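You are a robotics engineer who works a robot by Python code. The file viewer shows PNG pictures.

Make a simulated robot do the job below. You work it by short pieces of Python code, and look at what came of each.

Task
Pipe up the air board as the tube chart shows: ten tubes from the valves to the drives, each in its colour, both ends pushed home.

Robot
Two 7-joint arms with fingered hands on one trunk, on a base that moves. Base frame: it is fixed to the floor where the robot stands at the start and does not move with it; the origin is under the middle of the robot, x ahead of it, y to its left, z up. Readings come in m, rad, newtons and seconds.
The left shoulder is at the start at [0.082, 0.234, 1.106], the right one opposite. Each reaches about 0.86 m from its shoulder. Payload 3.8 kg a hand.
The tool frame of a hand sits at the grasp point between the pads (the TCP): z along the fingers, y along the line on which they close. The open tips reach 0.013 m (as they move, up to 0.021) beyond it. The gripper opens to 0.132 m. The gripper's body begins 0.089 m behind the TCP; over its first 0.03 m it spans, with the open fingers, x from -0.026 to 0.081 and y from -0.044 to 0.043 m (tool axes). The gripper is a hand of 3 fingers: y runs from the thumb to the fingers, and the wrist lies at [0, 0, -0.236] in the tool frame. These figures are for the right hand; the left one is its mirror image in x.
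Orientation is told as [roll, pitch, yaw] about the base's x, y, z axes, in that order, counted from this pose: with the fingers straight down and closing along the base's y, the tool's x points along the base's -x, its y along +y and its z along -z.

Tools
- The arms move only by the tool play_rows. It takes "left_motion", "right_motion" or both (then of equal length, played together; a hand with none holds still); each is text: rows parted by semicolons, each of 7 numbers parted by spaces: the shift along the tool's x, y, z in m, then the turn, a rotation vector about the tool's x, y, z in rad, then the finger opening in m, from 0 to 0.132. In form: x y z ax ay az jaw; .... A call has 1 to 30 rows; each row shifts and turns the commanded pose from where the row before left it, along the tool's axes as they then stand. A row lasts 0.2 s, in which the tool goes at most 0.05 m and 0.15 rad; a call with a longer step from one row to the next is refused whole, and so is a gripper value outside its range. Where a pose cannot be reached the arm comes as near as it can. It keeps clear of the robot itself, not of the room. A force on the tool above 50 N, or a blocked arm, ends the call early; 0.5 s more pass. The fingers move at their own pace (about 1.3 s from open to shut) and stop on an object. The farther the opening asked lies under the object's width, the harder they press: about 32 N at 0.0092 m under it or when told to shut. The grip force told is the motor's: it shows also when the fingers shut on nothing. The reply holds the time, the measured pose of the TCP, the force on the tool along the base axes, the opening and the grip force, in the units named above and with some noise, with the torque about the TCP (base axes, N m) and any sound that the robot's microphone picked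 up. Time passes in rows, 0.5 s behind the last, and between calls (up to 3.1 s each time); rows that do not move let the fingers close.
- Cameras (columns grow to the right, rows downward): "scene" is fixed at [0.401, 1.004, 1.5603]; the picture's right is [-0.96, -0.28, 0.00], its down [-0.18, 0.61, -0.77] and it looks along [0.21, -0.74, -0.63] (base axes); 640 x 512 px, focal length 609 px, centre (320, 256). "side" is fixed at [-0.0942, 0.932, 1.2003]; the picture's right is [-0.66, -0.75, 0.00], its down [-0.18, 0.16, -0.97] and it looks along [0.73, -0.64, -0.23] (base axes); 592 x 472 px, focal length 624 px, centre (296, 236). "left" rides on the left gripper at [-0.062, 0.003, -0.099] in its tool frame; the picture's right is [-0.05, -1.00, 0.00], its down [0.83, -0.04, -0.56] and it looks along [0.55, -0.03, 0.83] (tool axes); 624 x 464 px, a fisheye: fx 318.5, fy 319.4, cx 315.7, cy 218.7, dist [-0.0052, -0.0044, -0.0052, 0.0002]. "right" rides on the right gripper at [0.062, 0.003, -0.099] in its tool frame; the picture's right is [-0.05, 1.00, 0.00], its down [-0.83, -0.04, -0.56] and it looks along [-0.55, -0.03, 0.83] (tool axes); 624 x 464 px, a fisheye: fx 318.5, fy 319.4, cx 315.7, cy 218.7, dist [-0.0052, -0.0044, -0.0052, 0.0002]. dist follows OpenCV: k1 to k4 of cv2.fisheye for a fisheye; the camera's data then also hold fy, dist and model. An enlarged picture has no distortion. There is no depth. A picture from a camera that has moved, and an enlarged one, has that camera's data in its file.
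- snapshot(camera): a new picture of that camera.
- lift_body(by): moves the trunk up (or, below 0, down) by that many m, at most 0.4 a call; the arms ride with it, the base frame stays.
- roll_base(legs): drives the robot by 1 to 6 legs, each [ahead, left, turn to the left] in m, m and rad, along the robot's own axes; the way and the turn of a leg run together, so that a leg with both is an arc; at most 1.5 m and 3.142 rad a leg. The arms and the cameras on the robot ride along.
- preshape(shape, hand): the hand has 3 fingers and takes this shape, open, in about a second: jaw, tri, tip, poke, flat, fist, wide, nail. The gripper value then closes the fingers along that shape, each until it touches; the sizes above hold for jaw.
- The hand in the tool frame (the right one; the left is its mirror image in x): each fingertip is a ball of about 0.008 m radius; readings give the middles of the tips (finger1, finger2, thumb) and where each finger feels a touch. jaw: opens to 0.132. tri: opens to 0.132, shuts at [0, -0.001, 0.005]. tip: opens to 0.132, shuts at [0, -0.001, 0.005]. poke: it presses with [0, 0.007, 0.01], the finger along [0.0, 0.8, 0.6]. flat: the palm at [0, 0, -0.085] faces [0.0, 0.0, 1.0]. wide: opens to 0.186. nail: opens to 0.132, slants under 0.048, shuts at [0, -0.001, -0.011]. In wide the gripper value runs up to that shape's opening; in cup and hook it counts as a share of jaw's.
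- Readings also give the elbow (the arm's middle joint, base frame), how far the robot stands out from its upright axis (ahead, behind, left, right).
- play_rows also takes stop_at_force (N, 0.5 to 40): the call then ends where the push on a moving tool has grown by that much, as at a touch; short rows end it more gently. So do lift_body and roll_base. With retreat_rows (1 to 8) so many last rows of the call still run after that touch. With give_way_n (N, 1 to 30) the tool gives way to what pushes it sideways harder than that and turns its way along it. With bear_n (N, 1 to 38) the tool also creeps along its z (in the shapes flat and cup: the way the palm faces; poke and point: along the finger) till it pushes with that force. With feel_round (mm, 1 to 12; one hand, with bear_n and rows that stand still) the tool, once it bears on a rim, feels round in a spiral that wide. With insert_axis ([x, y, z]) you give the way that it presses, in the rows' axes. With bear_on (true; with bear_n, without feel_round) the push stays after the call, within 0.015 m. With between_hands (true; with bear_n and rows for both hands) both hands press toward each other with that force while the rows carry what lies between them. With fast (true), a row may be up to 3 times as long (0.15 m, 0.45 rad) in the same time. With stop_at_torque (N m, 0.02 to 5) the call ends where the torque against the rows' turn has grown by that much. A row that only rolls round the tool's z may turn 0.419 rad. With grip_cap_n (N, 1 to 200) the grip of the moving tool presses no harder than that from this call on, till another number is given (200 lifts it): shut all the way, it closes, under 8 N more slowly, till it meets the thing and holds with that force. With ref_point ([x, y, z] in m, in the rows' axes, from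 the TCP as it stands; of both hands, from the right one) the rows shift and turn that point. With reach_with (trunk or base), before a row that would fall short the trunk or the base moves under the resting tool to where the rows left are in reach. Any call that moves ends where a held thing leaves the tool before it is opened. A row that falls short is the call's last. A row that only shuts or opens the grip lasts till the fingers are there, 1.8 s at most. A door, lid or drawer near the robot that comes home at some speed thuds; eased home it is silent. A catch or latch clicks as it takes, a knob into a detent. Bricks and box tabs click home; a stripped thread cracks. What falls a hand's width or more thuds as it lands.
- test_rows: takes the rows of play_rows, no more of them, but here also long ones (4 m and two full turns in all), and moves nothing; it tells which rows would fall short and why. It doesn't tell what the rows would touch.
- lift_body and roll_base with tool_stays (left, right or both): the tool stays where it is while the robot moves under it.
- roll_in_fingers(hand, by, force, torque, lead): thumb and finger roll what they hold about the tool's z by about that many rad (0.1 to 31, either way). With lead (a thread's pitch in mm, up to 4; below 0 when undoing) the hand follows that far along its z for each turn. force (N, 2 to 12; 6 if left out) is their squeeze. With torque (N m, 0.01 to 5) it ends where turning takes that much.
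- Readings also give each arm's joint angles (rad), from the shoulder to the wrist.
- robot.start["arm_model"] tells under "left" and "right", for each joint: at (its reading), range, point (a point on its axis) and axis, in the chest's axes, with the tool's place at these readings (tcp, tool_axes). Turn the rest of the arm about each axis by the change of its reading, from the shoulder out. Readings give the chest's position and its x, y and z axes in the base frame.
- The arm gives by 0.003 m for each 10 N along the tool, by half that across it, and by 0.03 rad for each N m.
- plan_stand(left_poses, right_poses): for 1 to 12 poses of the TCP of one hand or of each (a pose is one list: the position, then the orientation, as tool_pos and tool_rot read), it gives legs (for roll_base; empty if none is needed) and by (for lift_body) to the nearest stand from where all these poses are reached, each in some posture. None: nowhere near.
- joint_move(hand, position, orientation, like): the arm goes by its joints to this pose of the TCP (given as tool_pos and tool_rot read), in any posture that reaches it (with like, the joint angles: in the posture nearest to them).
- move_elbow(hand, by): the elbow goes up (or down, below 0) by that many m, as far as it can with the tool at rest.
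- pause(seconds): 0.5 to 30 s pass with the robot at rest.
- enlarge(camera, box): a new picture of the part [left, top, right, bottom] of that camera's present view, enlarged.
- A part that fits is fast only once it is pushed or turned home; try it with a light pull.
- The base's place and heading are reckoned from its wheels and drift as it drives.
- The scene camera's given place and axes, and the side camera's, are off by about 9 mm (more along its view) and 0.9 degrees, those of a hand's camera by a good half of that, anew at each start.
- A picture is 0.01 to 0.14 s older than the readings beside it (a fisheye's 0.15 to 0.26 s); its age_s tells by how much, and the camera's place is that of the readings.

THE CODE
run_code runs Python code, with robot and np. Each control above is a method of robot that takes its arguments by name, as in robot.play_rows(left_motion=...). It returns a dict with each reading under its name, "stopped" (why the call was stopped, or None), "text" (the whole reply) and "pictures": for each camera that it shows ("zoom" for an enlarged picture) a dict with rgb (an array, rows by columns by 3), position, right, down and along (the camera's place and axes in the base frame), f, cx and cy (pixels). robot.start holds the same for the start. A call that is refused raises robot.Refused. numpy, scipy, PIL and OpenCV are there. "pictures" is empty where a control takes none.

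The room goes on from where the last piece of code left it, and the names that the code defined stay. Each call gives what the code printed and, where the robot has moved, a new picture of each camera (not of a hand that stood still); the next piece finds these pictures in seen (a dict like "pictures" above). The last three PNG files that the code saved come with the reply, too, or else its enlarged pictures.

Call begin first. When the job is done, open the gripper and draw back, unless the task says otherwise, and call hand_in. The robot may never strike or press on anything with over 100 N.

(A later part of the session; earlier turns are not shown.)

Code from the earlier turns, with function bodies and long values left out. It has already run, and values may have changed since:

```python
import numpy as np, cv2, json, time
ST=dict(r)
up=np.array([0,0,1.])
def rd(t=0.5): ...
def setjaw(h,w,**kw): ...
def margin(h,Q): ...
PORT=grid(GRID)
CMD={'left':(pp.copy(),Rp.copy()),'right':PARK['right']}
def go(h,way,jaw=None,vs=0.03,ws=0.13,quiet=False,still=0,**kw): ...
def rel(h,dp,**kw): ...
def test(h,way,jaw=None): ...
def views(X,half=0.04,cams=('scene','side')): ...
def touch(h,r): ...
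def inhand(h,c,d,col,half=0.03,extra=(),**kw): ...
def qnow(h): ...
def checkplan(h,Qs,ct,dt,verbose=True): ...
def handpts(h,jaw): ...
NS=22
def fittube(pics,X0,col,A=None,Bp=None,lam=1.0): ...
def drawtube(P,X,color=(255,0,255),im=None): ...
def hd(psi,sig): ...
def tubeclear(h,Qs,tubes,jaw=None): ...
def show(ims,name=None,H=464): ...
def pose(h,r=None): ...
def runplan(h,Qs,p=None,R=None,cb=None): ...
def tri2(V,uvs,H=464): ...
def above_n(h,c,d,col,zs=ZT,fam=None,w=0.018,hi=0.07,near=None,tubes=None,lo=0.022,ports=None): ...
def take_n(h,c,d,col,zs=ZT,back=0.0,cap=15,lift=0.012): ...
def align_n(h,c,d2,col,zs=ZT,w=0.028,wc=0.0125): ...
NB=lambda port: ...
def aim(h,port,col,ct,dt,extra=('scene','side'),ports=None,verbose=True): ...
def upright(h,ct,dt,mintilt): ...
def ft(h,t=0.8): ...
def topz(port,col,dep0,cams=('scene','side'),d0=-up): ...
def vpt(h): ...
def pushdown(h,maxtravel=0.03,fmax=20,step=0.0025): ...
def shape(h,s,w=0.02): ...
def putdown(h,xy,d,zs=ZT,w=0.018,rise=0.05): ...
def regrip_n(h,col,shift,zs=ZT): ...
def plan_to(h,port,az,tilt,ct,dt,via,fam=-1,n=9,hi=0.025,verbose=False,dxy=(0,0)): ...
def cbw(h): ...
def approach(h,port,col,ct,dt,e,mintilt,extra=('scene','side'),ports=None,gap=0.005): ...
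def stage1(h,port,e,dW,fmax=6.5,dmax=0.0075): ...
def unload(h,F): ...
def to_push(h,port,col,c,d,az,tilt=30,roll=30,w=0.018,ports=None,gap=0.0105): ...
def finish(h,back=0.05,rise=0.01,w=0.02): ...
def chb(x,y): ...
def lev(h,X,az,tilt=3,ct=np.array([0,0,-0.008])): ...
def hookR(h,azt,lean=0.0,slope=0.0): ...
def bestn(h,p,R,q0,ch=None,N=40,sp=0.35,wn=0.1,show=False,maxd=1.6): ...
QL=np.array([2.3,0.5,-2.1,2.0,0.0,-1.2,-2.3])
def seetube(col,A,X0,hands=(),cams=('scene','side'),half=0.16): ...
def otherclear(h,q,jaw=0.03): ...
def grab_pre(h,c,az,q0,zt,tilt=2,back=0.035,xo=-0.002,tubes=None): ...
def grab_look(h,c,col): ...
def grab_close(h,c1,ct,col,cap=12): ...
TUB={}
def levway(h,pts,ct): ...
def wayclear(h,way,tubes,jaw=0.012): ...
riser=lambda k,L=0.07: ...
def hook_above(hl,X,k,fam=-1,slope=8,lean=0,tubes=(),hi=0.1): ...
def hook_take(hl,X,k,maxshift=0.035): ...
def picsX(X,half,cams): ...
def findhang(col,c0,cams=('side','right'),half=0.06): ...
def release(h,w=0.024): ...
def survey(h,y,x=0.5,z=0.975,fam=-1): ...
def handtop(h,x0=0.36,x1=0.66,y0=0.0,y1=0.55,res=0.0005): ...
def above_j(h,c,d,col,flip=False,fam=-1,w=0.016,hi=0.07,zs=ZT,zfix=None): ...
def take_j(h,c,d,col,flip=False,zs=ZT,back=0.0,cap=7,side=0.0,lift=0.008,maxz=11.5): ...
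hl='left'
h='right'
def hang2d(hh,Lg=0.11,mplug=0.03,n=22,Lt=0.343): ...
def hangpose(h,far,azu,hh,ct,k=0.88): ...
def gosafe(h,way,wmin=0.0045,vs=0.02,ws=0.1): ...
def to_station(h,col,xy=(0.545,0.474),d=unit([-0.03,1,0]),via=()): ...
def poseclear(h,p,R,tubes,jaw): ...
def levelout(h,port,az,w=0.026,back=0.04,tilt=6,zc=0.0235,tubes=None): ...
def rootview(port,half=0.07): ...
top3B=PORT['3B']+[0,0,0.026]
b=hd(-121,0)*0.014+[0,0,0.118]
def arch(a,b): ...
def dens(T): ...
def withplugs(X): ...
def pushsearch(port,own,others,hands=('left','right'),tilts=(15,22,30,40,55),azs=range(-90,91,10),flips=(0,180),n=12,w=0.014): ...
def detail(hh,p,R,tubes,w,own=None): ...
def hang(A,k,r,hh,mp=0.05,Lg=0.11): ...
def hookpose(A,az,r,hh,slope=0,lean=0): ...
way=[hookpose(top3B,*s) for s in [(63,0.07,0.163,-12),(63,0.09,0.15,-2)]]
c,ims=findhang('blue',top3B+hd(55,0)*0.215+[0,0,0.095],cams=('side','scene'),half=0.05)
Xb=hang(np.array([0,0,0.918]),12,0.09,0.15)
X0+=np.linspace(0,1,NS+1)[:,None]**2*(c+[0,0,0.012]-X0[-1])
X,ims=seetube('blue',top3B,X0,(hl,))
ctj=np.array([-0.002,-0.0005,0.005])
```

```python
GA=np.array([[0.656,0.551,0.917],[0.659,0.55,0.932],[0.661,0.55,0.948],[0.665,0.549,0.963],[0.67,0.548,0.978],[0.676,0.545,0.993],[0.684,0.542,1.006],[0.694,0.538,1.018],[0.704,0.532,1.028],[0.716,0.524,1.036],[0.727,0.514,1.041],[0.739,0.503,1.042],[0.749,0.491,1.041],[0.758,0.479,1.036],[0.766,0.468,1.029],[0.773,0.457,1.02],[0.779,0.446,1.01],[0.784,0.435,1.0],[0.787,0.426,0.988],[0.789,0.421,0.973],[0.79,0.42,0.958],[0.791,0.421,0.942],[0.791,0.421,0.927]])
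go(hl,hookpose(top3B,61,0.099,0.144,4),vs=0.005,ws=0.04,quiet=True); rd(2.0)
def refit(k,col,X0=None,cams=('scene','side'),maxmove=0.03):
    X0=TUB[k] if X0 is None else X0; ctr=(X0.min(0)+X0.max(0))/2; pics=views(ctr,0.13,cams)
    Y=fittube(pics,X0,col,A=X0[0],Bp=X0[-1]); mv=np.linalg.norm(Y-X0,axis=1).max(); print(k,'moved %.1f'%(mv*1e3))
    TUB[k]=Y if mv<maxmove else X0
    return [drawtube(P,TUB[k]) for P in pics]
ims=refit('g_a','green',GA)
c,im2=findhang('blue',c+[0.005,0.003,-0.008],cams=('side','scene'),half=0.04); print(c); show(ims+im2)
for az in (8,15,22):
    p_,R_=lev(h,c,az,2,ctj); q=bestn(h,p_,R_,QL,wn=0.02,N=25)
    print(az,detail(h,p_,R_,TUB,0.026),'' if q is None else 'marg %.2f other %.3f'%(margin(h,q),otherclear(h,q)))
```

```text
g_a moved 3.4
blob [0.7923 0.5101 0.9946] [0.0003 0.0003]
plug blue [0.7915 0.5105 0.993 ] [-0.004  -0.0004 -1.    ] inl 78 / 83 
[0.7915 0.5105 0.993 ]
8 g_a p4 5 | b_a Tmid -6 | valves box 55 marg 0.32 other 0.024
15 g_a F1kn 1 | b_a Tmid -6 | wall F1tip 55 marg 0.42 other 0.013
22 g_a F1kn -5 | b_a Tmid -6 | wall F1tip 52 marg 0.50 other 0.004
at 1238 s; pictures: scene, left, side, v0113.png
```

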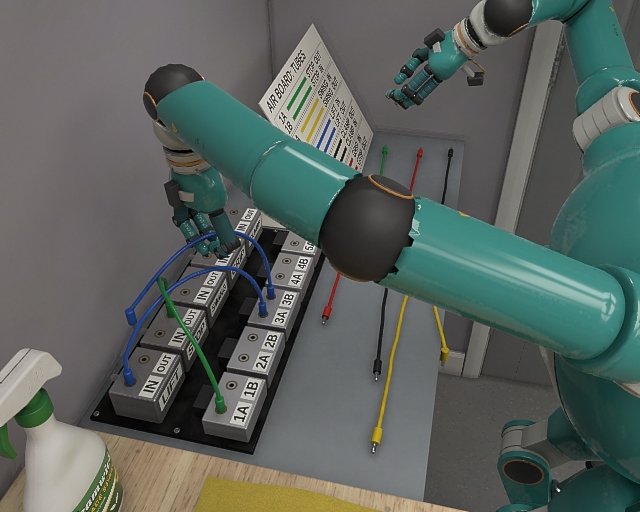

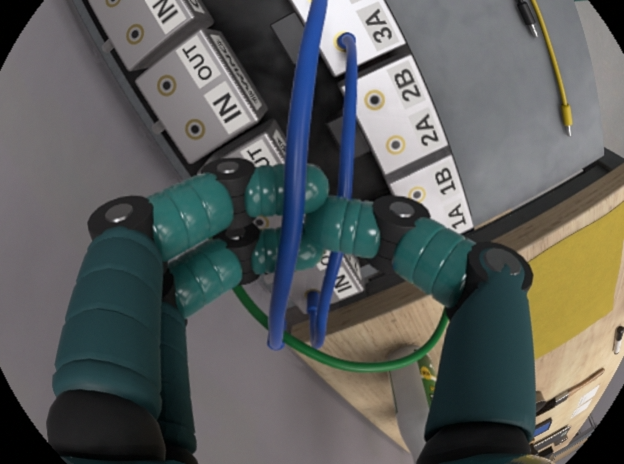

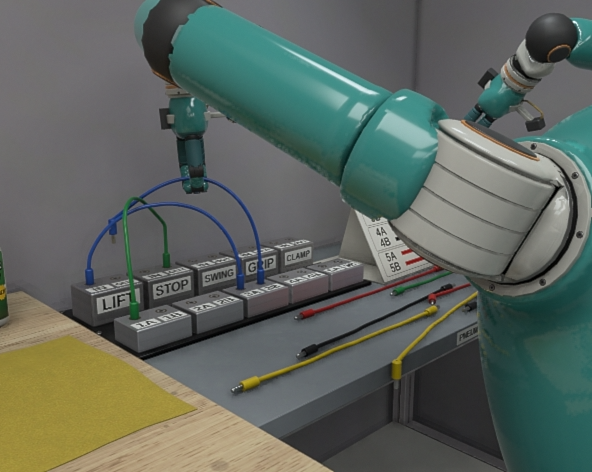

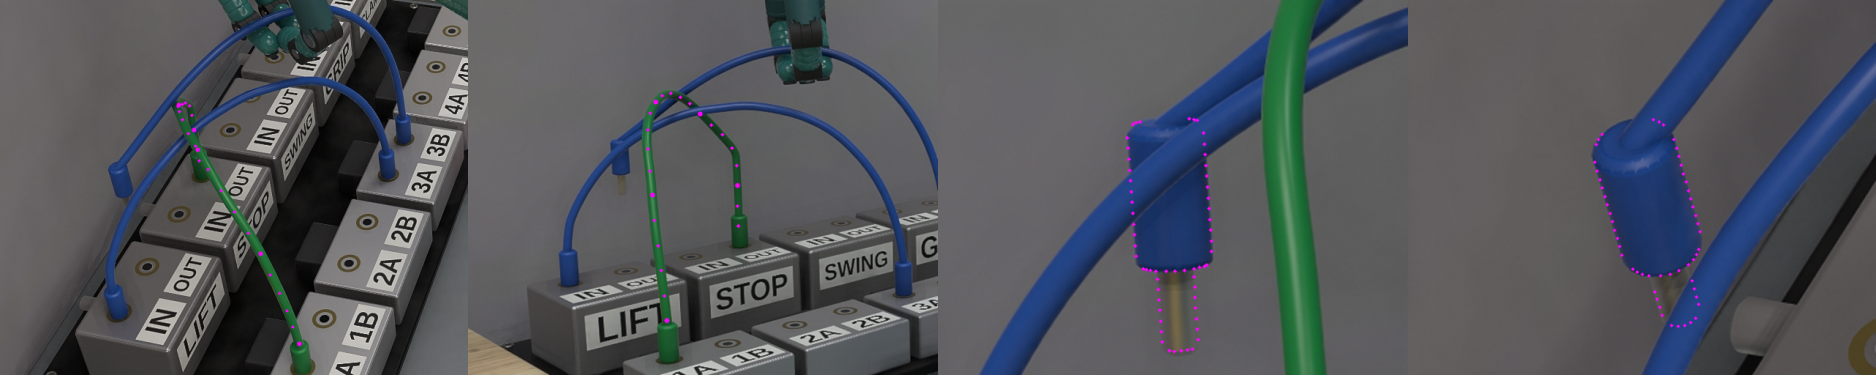

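```python
def handdense(hh,w):
    H=handpts(hh,w); L=[H]
    for i in (10,14,18):
        for j in range(3):
            L.append(np.array([H[i+j]*(1-f)+H[i+j+1]*f for f in (0.33,0.66)]))
    return np.vstack(L)
def tclear(hh,p,R,tubes,w):
    H=handdense(hh,w); X=p+H[:,:3]@R.T; O=np.vstack([dens(dens(withplugs(T))) for T in tubes])
    return (np.linalg.norm(X[:,None]-O[None],axis=-1)-H[:,3:4]-0.003).min()
for z in (0.995,0.98):
  for az in (0,10,20):
    print('z',z,'az',az)
    for x in (0.775,0.785,0.795,0.805):
        print('  x',x,[int(1e3*tclear(h,*lev(h,[x,y,z],az,2,ctj),TUB.values(),0.024)) for y in (0.475,0.485,0.495,0.505,0.515)])
for az in (8,15,22,30): print('at port',az,[int(1e3*tclear(h,*lev(h,PORT['LIFT_OUT']+[0,0,dz],az,3.5,ctj),TUB.values(),0.011)) for dz in (0.05,0.031,0.018)])
```

```text
z 0.995 az 0
  x 0.775 [-5, -3, -7, -8, -4]
  x 0.785 [-9, -7, -11, -8, -11]
  x 0.795 [-9, -10, -10, -7, -16]
  x 0.805 [-7, -12, -10, -8, -17]
z 0.995 az 10
  x 0.775 [-9, -6, -3, -8, -7]
  x 0.785 [-8, -11, -7, -10, -4]
  x 0.795 [-5, -10, -9, -9, -2]
  x 0.805 [-9, -8, -14, -9, -4]
z 0.995 az 20
  x 0.775 [-8, -8, -7, -5, -8]
  x 0.785 [-7, -9, -10, -9, -7]
  x 0.795 [-11, -8, -11, -10, -6]
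  x 0.805 [-12, -9, -8, -15, -9]
z 0.98 az 0
  x 0.775 [3, 7, 3, -1, -7]
  x 0.785 [0, 3, -2, -6, -12]
  x 0.795 [-7, 0, -5, -10, -14]
  x 0.805 [-9, -3, -7, -11, -11]
z 0.98 az 10
  x 0.775 [1, 4, 7, 1, -3]
  x 0.785 [-5, -1, 2, -3, -8]
  x 0.795 [-7, -4, 0, -7, -9]
  x 0.805 [-12, -8, -3, -8, -8]
z 0.98 az 20
  x 0.775 [-2, 0, 4, 4, -2]
  x 0.785 [-8, -4, 0, 0, -5]
  x 0.795 [-13, -8, -4, -3, -9]
  x 0.805 [-9, -12, -9, -4, -11]
at port 8 [1, 7, 1]
at port 15 [4, 12, 0]
at port 22 [7, 14, 3]
at port 30 [1, 3, 9]
at 1238 s; pictures: none, as the robot has not moved
```

```python
go(hl,hookpose(top3B,58,0.091,0.148,2),vs=0.005,ws=0.04,quiet=True); rd(2.0)
c,im2=findhang('blue',c+[-0.002,-0.012,0.002],cams=('side','scene'),half=0.04); print(c); show(im2)
X,ims=seetube('blue',top3B,X,(hl,))
pA,RA=lev(h,[0.60,0.455,0.975],14,4,ctj); qA=bestn(h,pA,RA,QL,wn=0.02,show=True); print('other',otherclear(h,qA))
pB,RB=lev(h,[0.60,0.30,1.01],35,10,ctj); qB=bestn(h,pB,RB,qA,wn=0.05,show=True)
pC,RC=lev(h,[0.58,0.16,1.04],40,20,ctj); qC=bestn(h,pC,RC,qB,wn=0.05,show=True)
print(qnow(h))
for Qs in ([qC,qB,qA],[qB,qA]):
    if all(q is not None for q in Qs): print(checkplan(h,Qs,ctj,np.array([-1.,0,0])),tubeclear(h,Qs,[X]+list(TUB.values())))
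```

```text
blob [0.7922 0.4995 0.9958] [0. 0.]
plug blue [0.7934 0.4979 0.9943] [-0.0057 -0.     -1.    ] inl 66 / 85 
[0.7934 0.4979 0.9943]
[ 2.45  0.08 -1.97  1.83  0.46 -1.69 -2.31] marg 0.32 arm 0.050 all 0.065
other 0.08744034991006976
[ 2.51  0.84 -2.22  2.43 -0.13 -1.27 -2.33] marg 0.08 arm 0.138 all 0.100
none
[ 2.541  1.869 -1.496  2.498  1.415 -1.562 -0.627]
[ 2.51  0.84 -2.22  2.43 -0.13 -1.27 -2.33] [0.6  0.3  1.01] pin [-0.14 -0.1  -0.98] z [ 0.81  0.56 -0.17] clr 0.063 wall2 other 0.113
[ 2.45  0.08 -1.97  1.83  0.46 -1.69 -2.31] [0.6   0.455 0.975] pin [-0.07 -0.02 -1.  ] z [ 0.97  0.24 -0.07] clr 0.065 valves other 0.059
(np.float64(0.0626604258659697), np.float64(0.05885958945481299)) 0.01707612745786737
at 1244 s; pictures: scene, left, side, v0114.png
```

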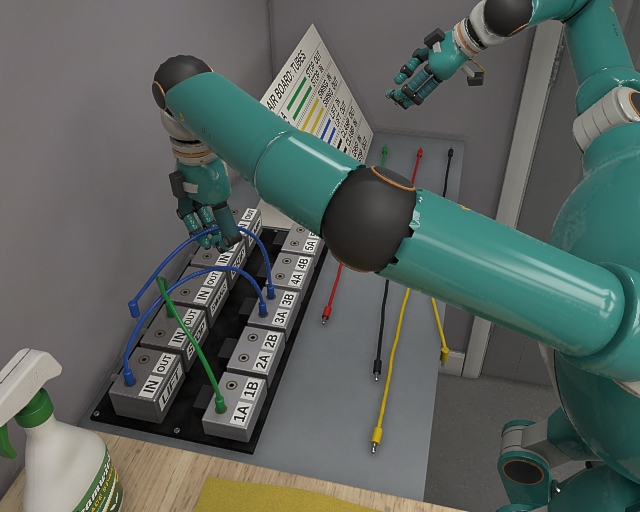

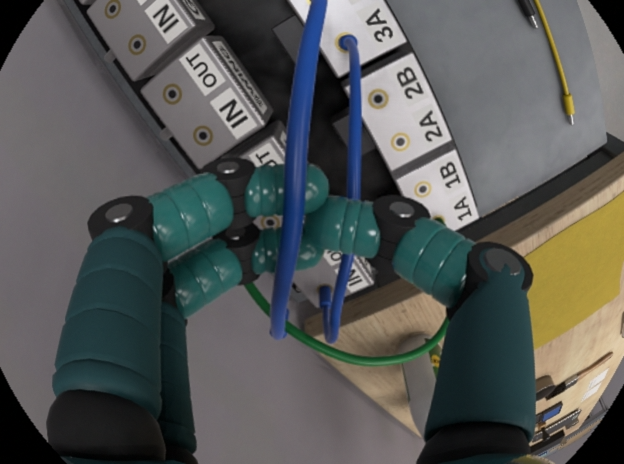

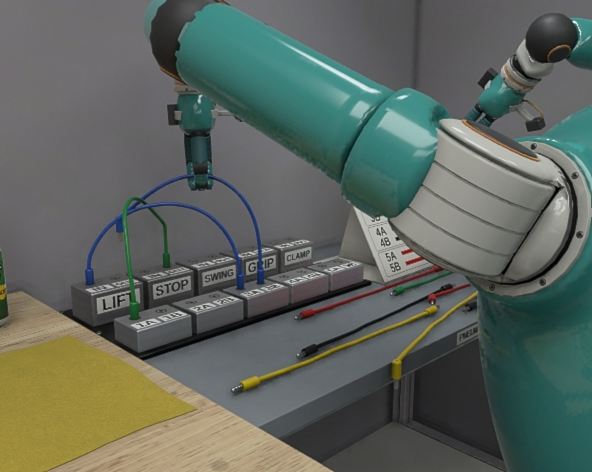

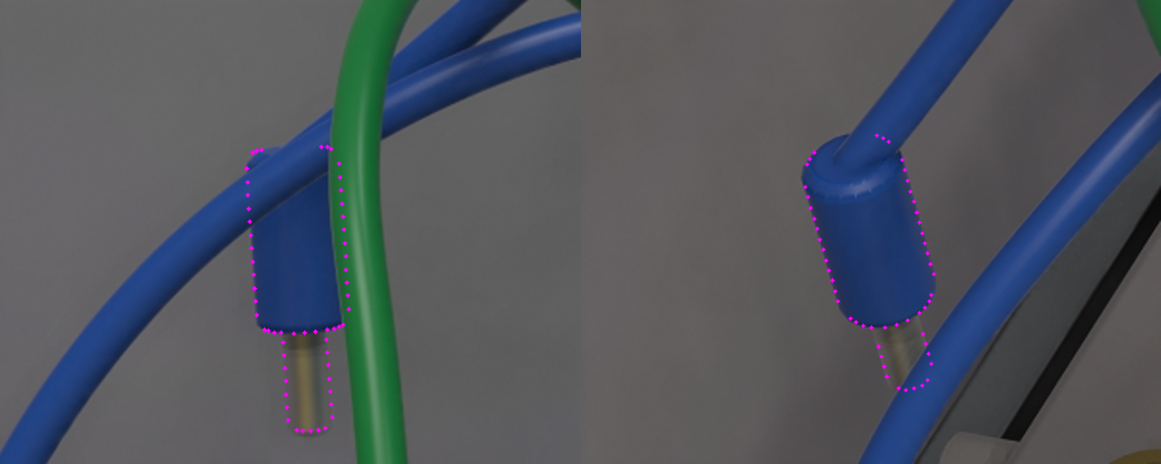

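```python
def subdiv(h,Qs,step=0.35):
    out=[]; q0=qnow(h)
    for q in Qs:
        n=int(np.ceil(np.abs(q-q0).max()/step)); out+=[q0+(q-q0)*f for f in np.linspace(0,1,n+1)[1:]]; q0=q
    return out
setjaw(h,0.024,grip_cap_n=200)
Qs=subdiv(h,[qB,qA]); ok=runplan(h,Qs,pA,RA); print(ok)
way=levway(h,[([0.66,0.467,0.958],14,2),([0.73,0.482,0.958],13,2),([c[0],c[1],0.958],12,2)],ctj)
wayclear(h,way,list(TUB.values())+[X],jaw=0.024); print(test(h,way)[:200])
q=qnow(h)
for P in way: q=bestn(h,*P,q,wn=0.2); print('other %.3f'%otherclear(h,q),end=' ')
```

```text
right at [0.5961 0.4533 0.9771] cmd-meas [-0.7 -0.   0.2] 0.2deg F [-0.1, -0.8, -0.1] w 0.0242 g 0.1 q [ 2.47  0.09 -1.95  1.85  0.47 -1.7  -2.32]
True
room 0.044 tubes [0.048 0.041 0.081]
room 0.026 tubes [0.022 0.027 0.059]
room 0.020 tubes [0.021 0.011 0.026]
every row is in reach
other 0.075 other 0.047 other 0.027
at 1257 s; pictures: scene, right, side
```

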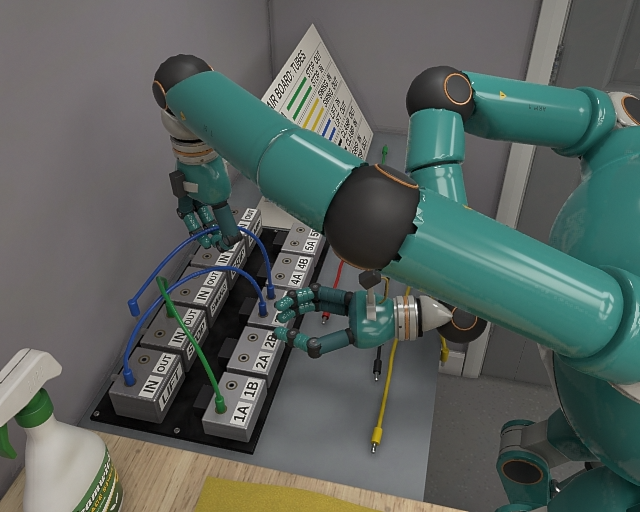

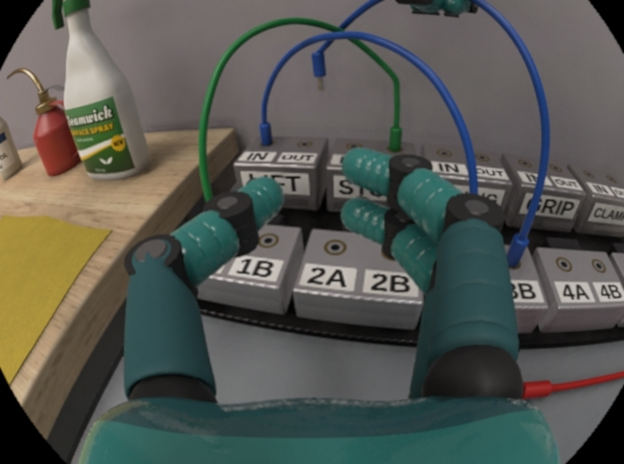

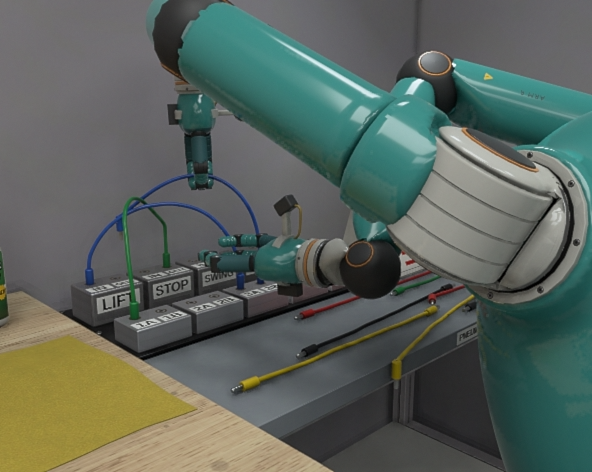

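```python
go(h,way,vs=0.02,quiet=True); rd(1.0); print(ft(h)[0])
c1,ims=grab_look(h,c,'blue'); print(np.round(c1*1e3,1)); show(ims+[P['rgb'] for P in views(np.array([0.76,0.48,0.99]),0.08)])
```

```text
[-0.04  0.    0.11]
plug blue [0.0321 0.0005 0.0069] [-0.9872 -0.0012 -0.1595] inl 64 / 94 
[32.1  0.5  6.9]
at 1265 s; pictures: scene, right, side, v0115.png
```

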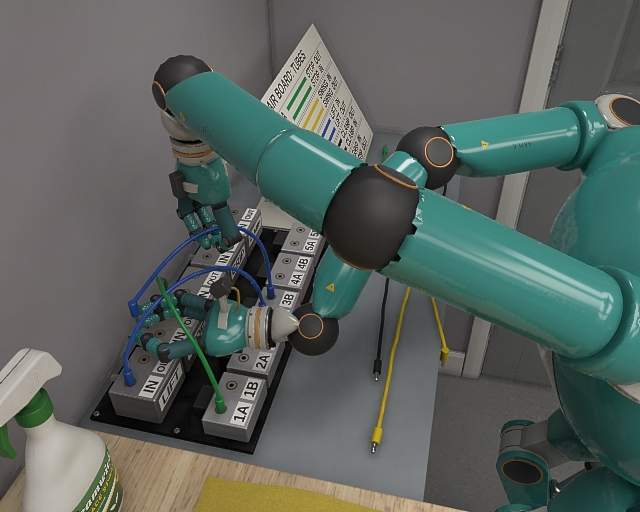

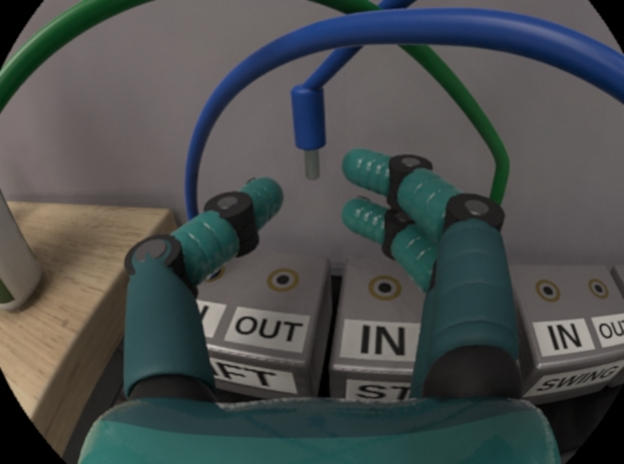

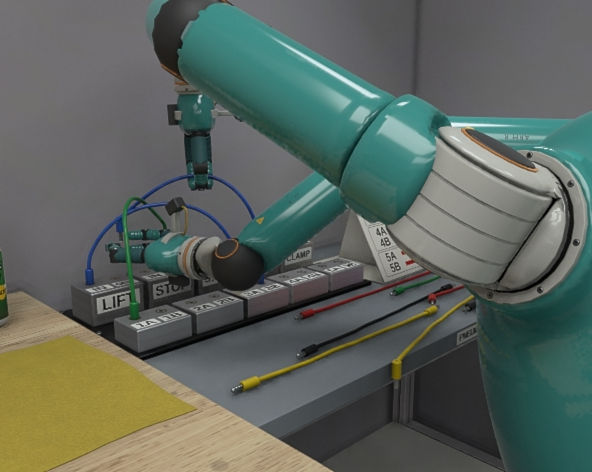

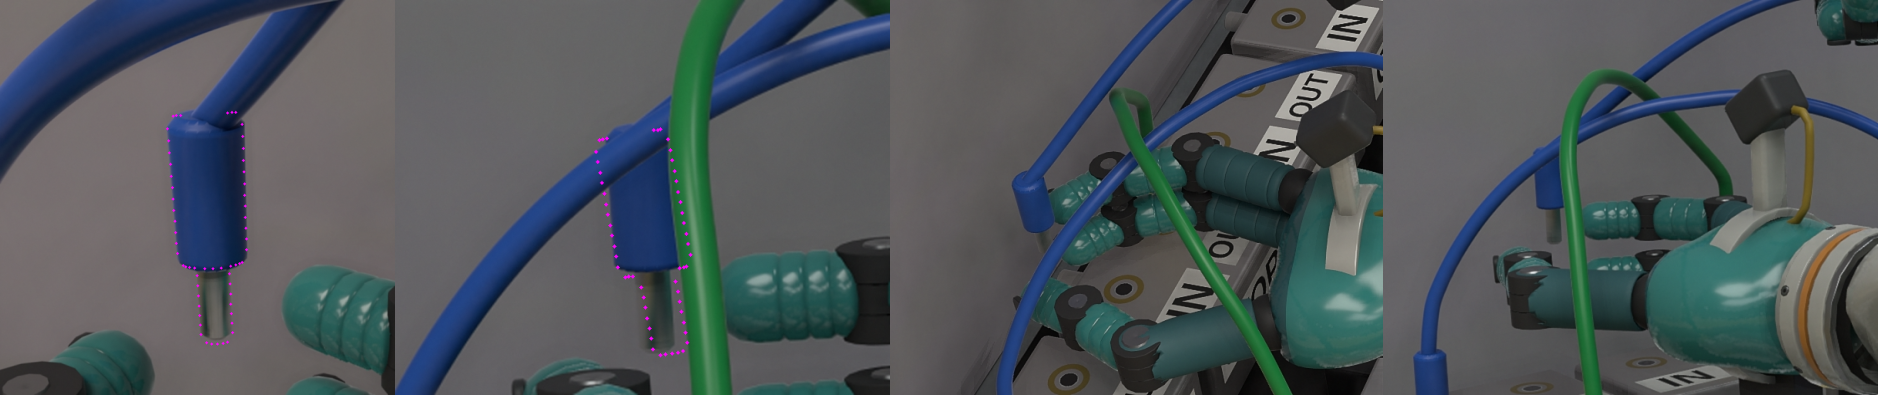

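```python
def hanglook(h,c0,col,extra=('scene',),ranges=(0.004,0.002,0.001,0.0008)):
    p,R=pose(h)
    c1,d1,ims=inhand(h,c0,R.T@-up,col,extra=extra,ranges=ranges,prior=lambda c,d:(R@d)[:2]*400,verbose=False)
    print('plug in tool',np.round(c1*1e3,1)); return c1,ims
c1,ims=hanglook(h,np.array([0.033,0.0005,0.007]),'blue')
R=CMD[h][1]; rel(h,R@((c1-ctj)*[0,1,1])+[0,0,0.018],vs=0.006,quiet=True); rd(1.0); print(ft(h)[0])
c1,im2=hanglook(h,np.array([c1[0]-0.018,ctj[1],ctj[2]]),'blue'); show(ims+im2)
```

```text
plug in tool [32.4  0.6  5.9]
[-0.42  0.02 -0.07]
plug in tool [15.  -0.2  5.1]
at 1271 s; pictures: scene, right, side, v0116.png
```

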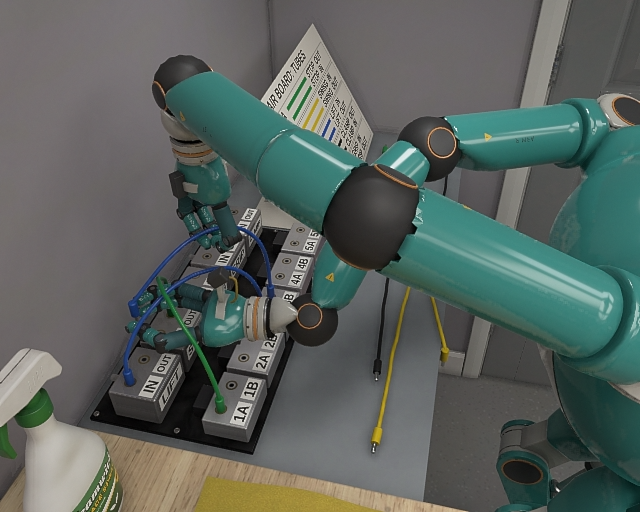

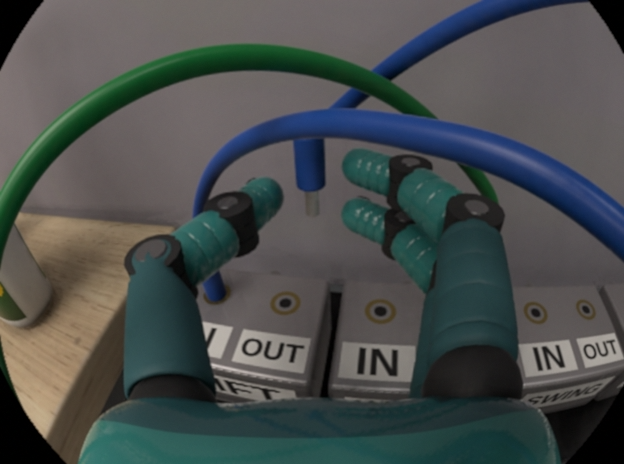

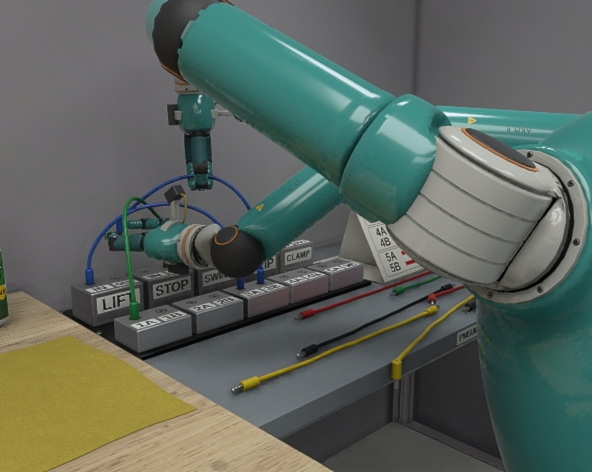

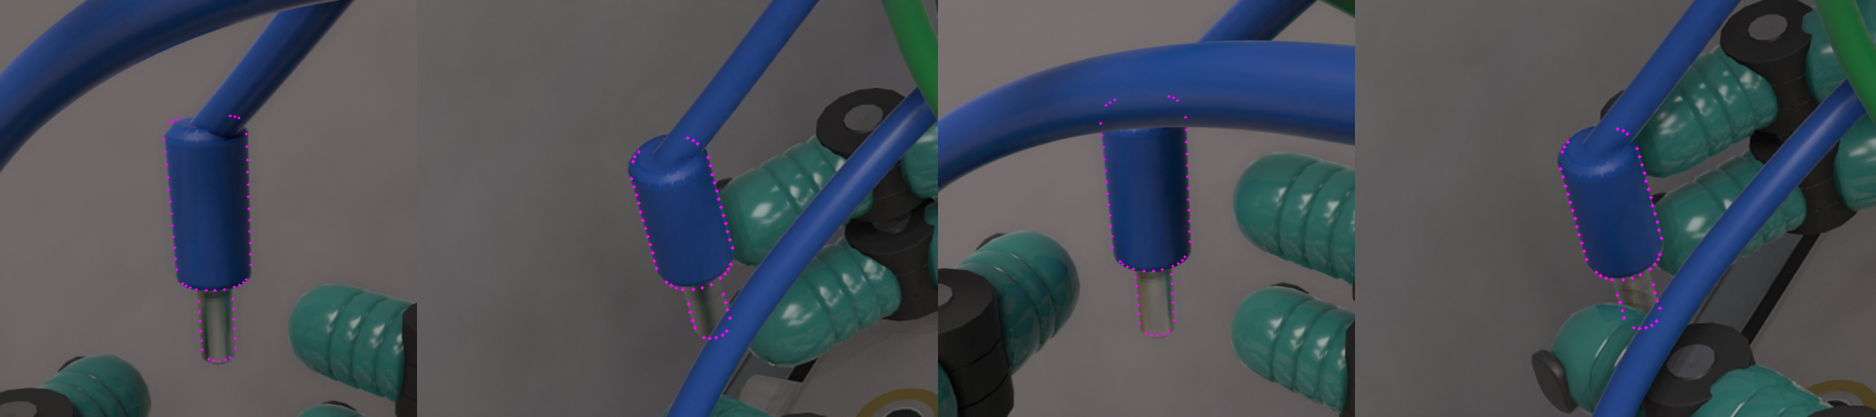

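```python
setjaw(h,0.02); R=CMD[h][1]
rel(h,R@((c1-ctj)*[0,1,1])+[0,0,0.009],vs=0.004,quiet=True); rd(0.7); print(ft(h)[0])
c1,im1=hanglook(h,np.array([c1[0]-0.009,ctj[1],ctj[2]]),'blue')
if np.linalg.norm((c1-ctj)[1:])<0.003:
    rel(h,R@(c1-ctj),vs=0.003,quiet=True); rd(0.7); print(ft(h)[0])
    c1,im2=hanglook(h,ctj,'blue'); show(im1+im2)
else: show(im1)
```

```text
[ 0.05 -0.1  -0.16]
plug in tool [ 6.  -0.2  5.3]
[ 0.05 -0.01 -0.72]
plug in tool [-0.2 -0.6  6.9]
at 1279 s; pictures: scene, right, side, v0117.png
```

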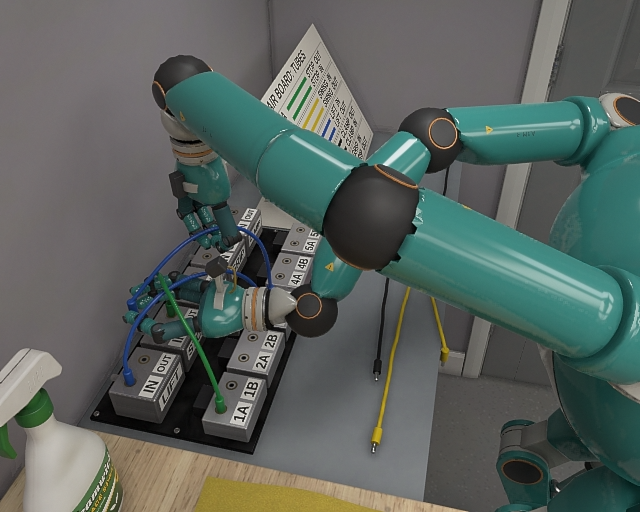

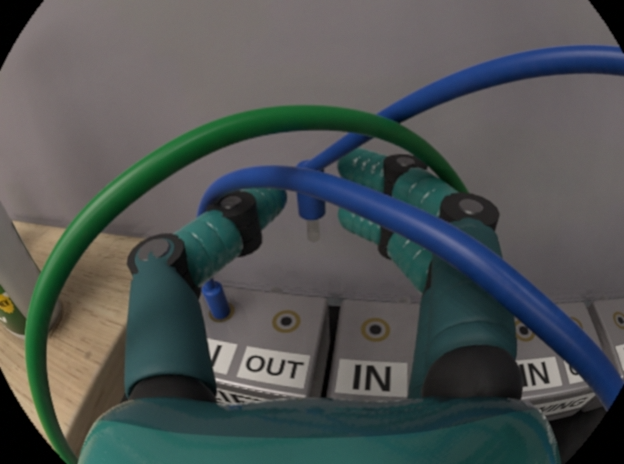

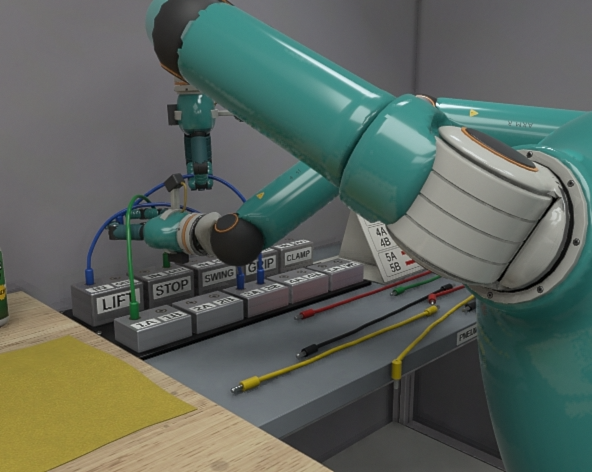

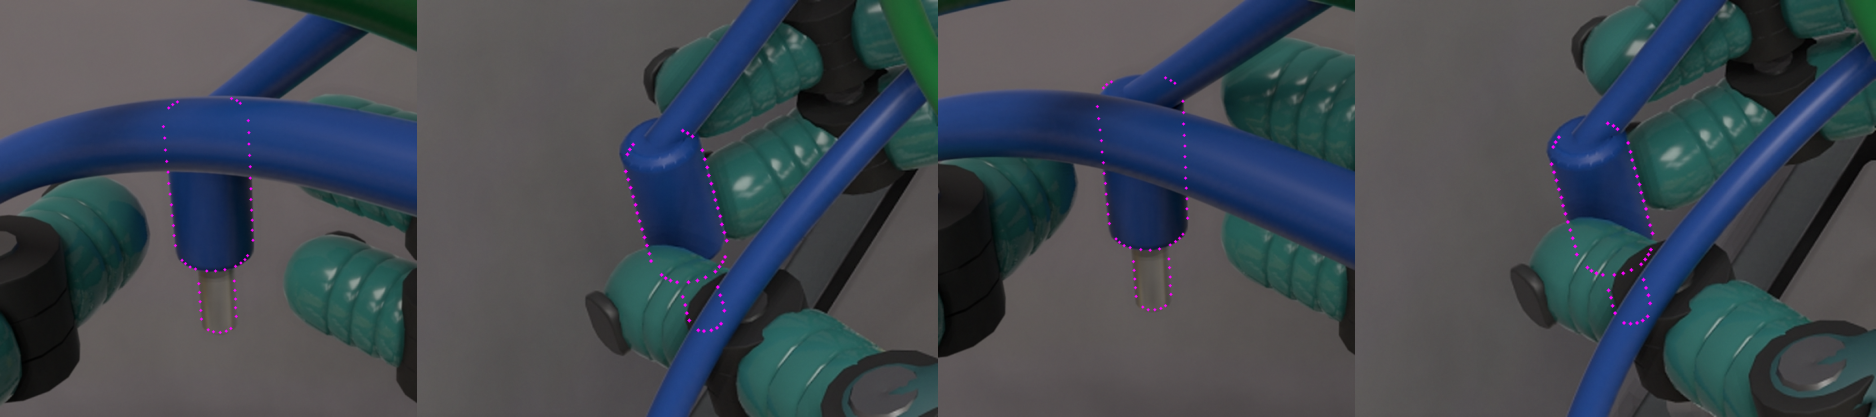

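```python
for it in range(2):
    rel(h,R@(c1-ctj),vs=0.002,quiet=True); rd(0.7)
    c1,im1=hanglook(h,ctj+(c1-ctj)*0.4,'blue',ranges=(0.002,0.001,0.0008))
    if np.linalg.norm(c1-ctj)<0.0012: break
if np.linalg.norm(c1-ctj)<0.0018:
    setjaw(h,0.0,grip_cap_n=5); setjaw(h,0.0,grip_cap_n=14); r=rd(1.0); print('w',ST[h+'_grip_width'],ST[h+'_grasp_force'],touch(h,r))
    ct,dt,im2=inhand(h,c1,R.T@-up,'blue',extra=('scene',),ranges=(0.002,0.001,0.0008),prior=lambda c,d:[(c[2]-0.005)*300,(d[2]-(R.T@-up)[2])*20]); show(im1+im2)
else: show(im1)
```

```text
plug in tool [1.1 1.3 6.9]
plug in tool [0.7 2.6 8.4]
at 1284 s; pictures: scene, right, side, v0118.png
```

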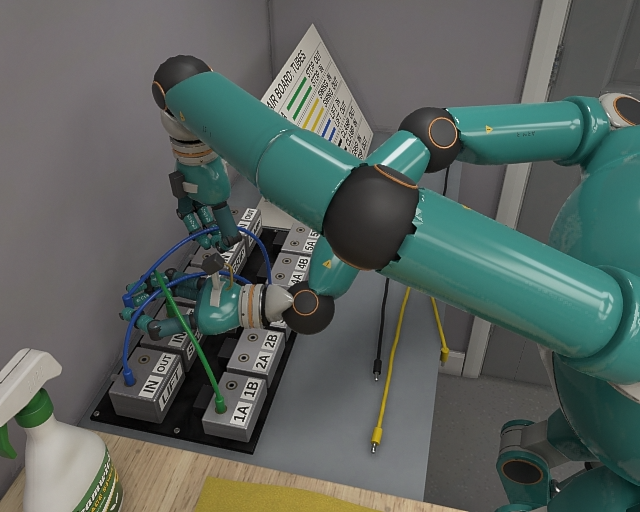

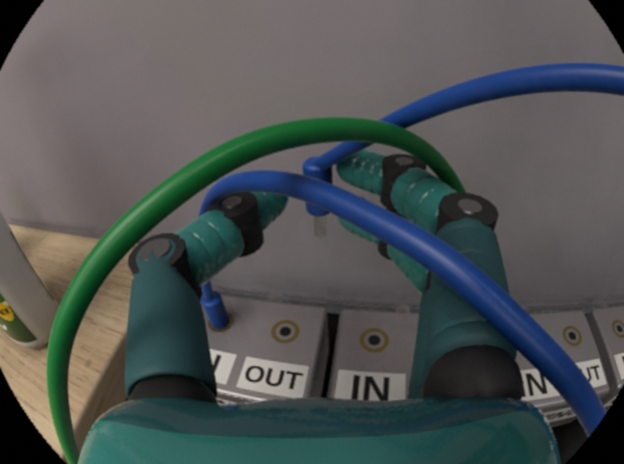

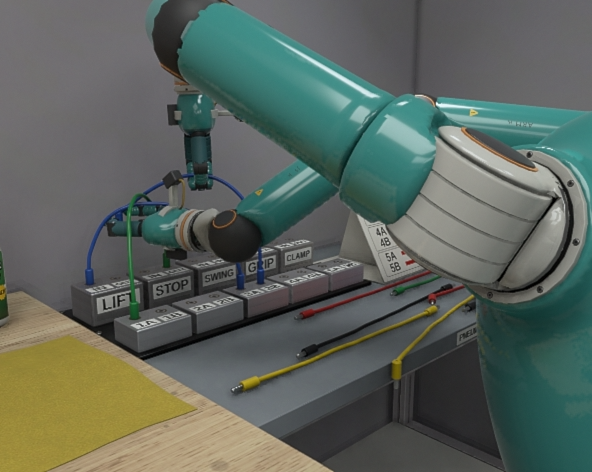

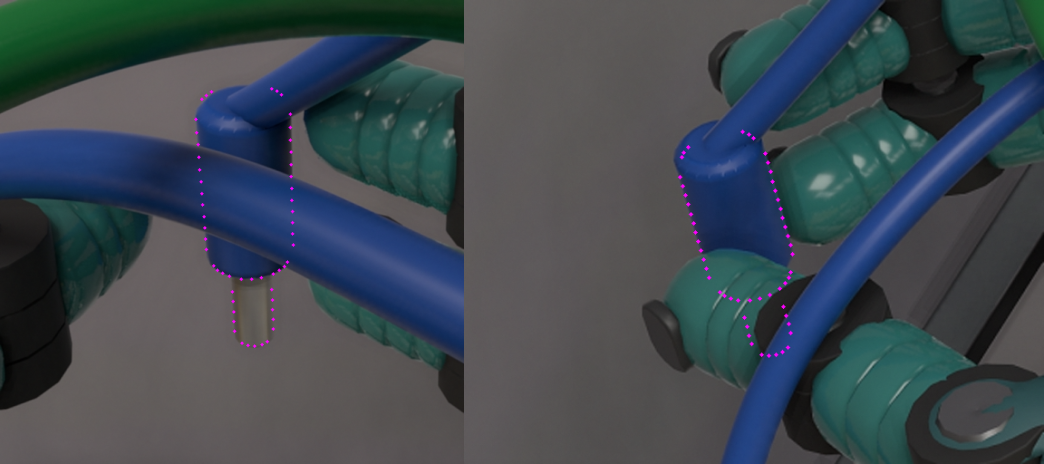

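```python
rel(h,-R@np.array([0.0049,0.0017,0.0038]),vs=0.003,quiet=True); rd(1.0)
c1,im1=hanglook(h,np.array([0,0.0005,0.007]),'blue',ranges=(0.003,0.002,0.001,0.0008))
if abs(c1[1])<0.0025:
    setjaw(h,0.0155); rd(1.0)
    c1,im2=hanglook(h,c1,'blue',ranges=(0.003,0.002,0.001,0.0008)); im1+=im2
print(ST[h+'_grip_width'],ft(h)[0]); show(im1)
```

```text
plug in tool [-2.   0.8  7. ]
plug in tool [-1.4 -0.   6.9]
0.0154 [ 0.28 -0.16 -0.33]
at 1291 s; pictures: scene, right, side, v0119.png
```

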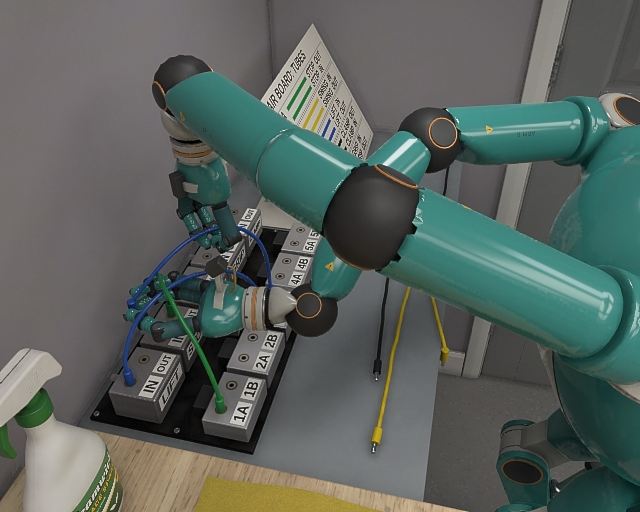

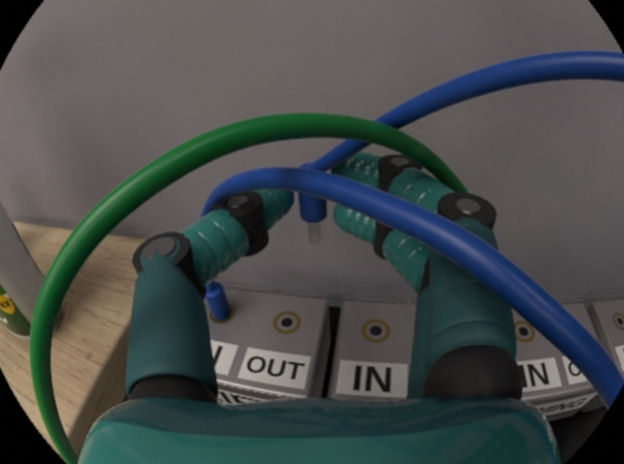

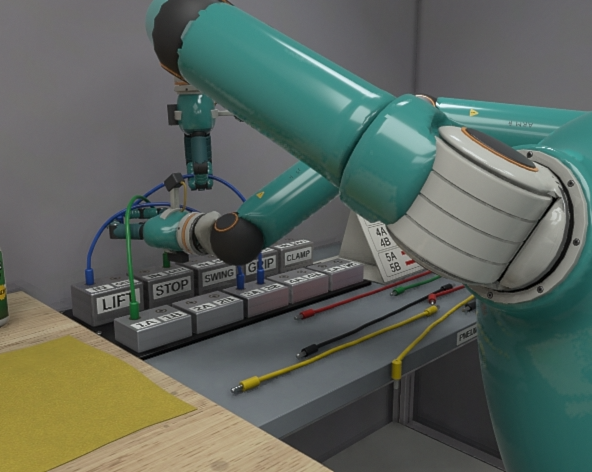

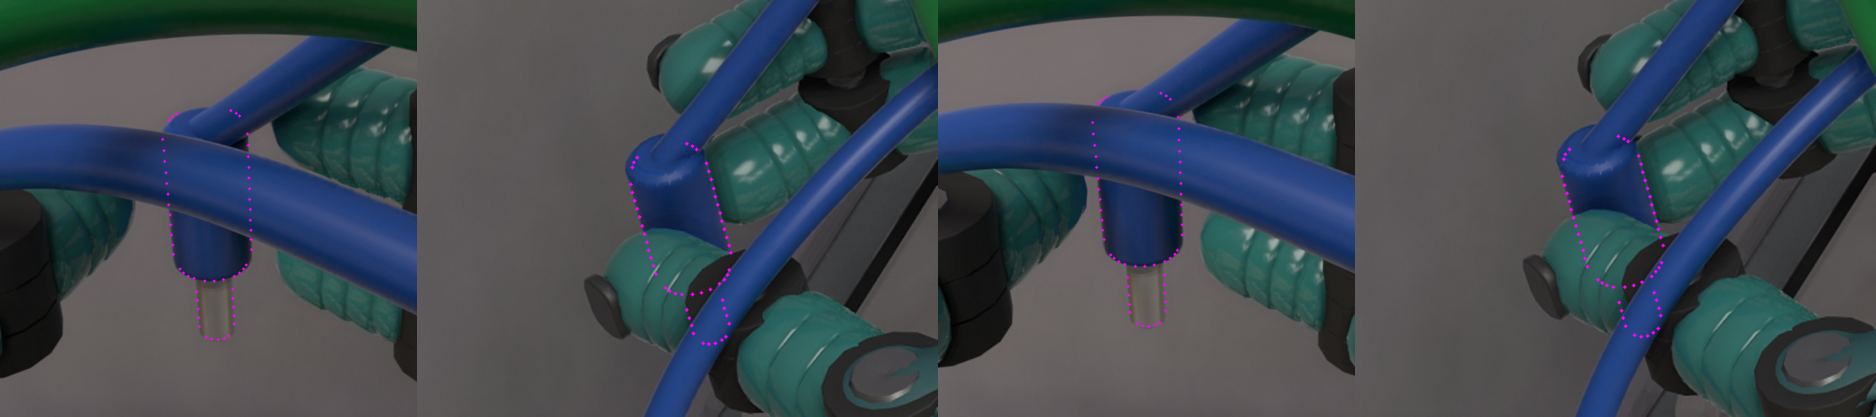

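```python
rel(hl,-0.003*hd(35,0),vs=0.002,quiet=True); rd(0.7)
c1,im1=hanglook(h,c1,'blue',ranges=(0.002,0.001,0.0008))
if abs(c1[2]-0.005)<0.0025 and abs(c1[0]+0.0015)<0.0025:
    setjaw(h,0.0,grip_cap_n=5); setjaw(h,0.0,grip_cap_n=14); r=rd(1.0); print('w',ST[h+'_grip_width'],ST[h+'_grasp_force'],touch(h,r),ST[h+'_fingertips'])
    ct,dt,im2=inhand(h,c1,R.T@-up,'blue',extra=('scene',),ranges=(0.002,0.001,0.0008),prior=lambda c,d:[(c[2]-0.006)*300,(d[2]-(R.T@-up)[2])*20]); im1+=im2
show(im1)
```

```text
plug in tool [0.5 1.6 6.5]
w 0.0053 14.1 [[0.0115, 0.0054, 0.0058], [-0.0089, 0.0059, 0.0063], [0.0006, -0.0064, 0.0053]] [[0.0123, 0.0122, 0.0054], [-0.0119, 0.0113, 0.0064], [0.0003, -0.0121, 0.0033]]
plug blue [0.0015 0.0005 0.0068] [-0.9992 -0.0185  0.0361] inl 41 / 49
at 1297 s; pictures: scene, right, side, v0120.png
```

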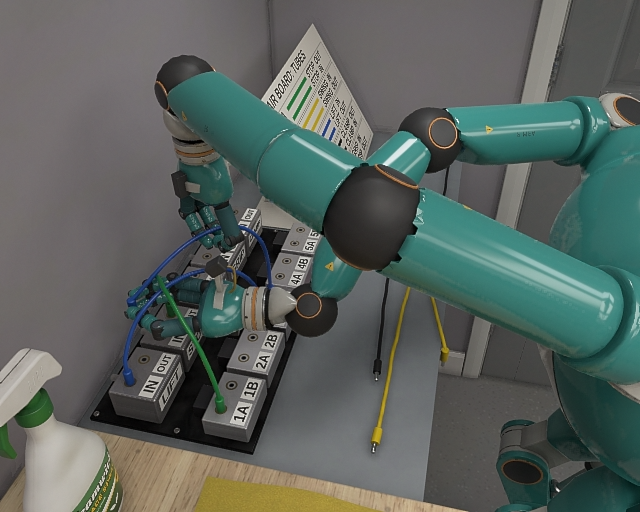

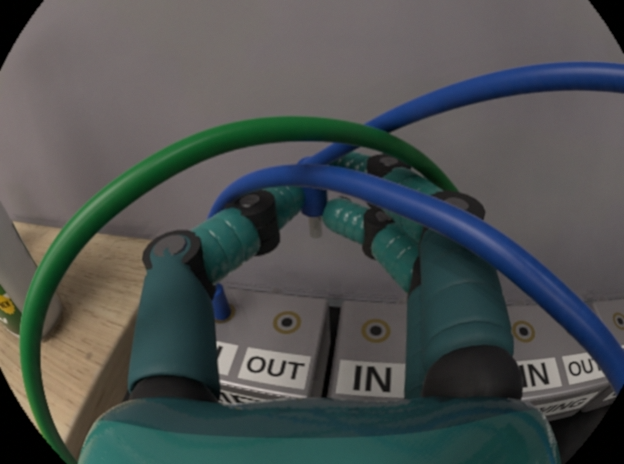

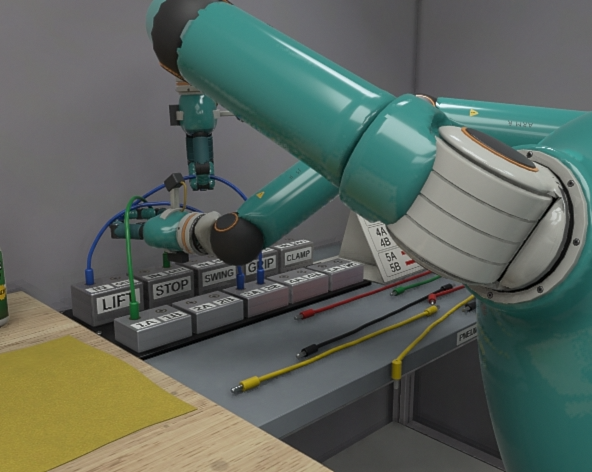

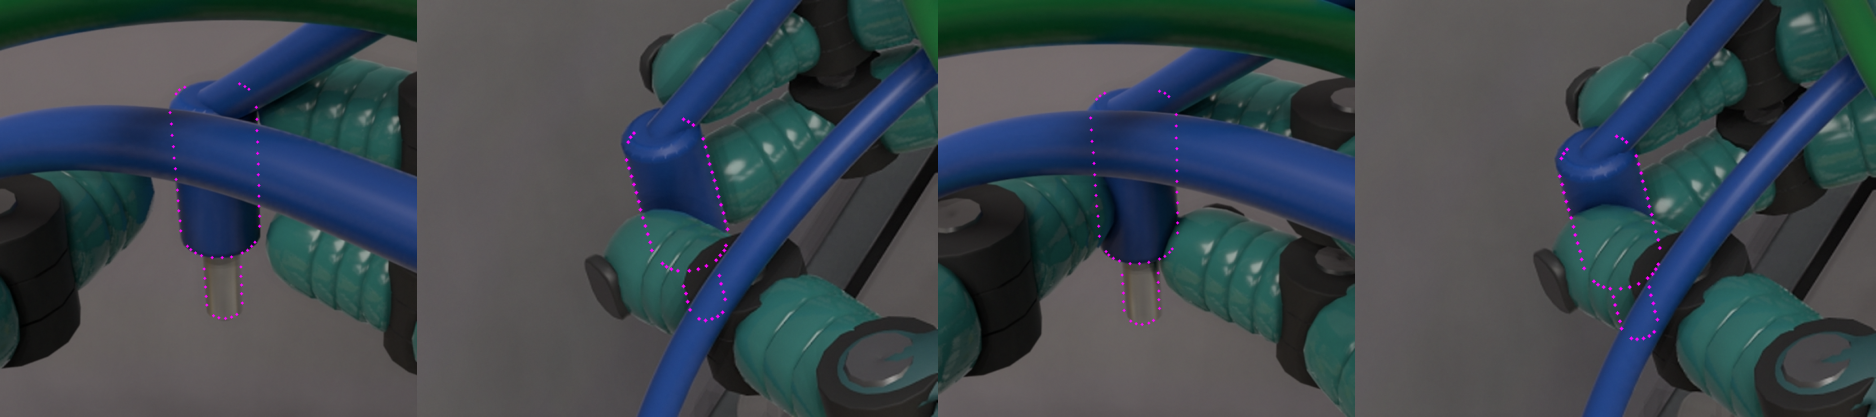

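```python
p,Rl=CMD[hl]; way=[(p+[0,0,-0.012],Rl)]; wayclear(hl,way,list(TUB.values()),jaw=0.002)
go(hl,way,vs=0.005,quiet=True); rd(0.5); a=views(np.array([0.72,0.41,1.06]),0.07)
setjaw(hl,0.03,grip_cap_n=200); rd(0.3); b=views(np.array([0.72,0.41,1.06]),0.07,('side',)); print(ST[h+'_grip_width'],ft(hl)[0],otherclear(hl,qnow(hl),0.07))
show([P['rgb'] for P in a+b])
```

```text
room 0.093 tubes [0.063 0.015]
Traceback (most recent call last):
  File "code222", line 3, in <module>
    setjaw(hl,0.03,grip_cap_n=200); rd(0.3); b=views(np.array([0.72,0.41,1.06]),0.07,('side',)); print(ST[h+'_grip_width'],ft(hl)[0],otherclear(hl,qnow(hl),0.07))
                                    ~~^^^^^
  File "code8", line 15, in rd
    def rd(t=0.5): return upd(robot.pause(seconds=t))
                              ~~~~~~~~~~~^^^^^^^^^^^
Refused: 0.3 is not a number from 0.5 to 30
at 1302 s; pictures: scene, left, side, 2239_zoom.png, 2240_zoom.png
```

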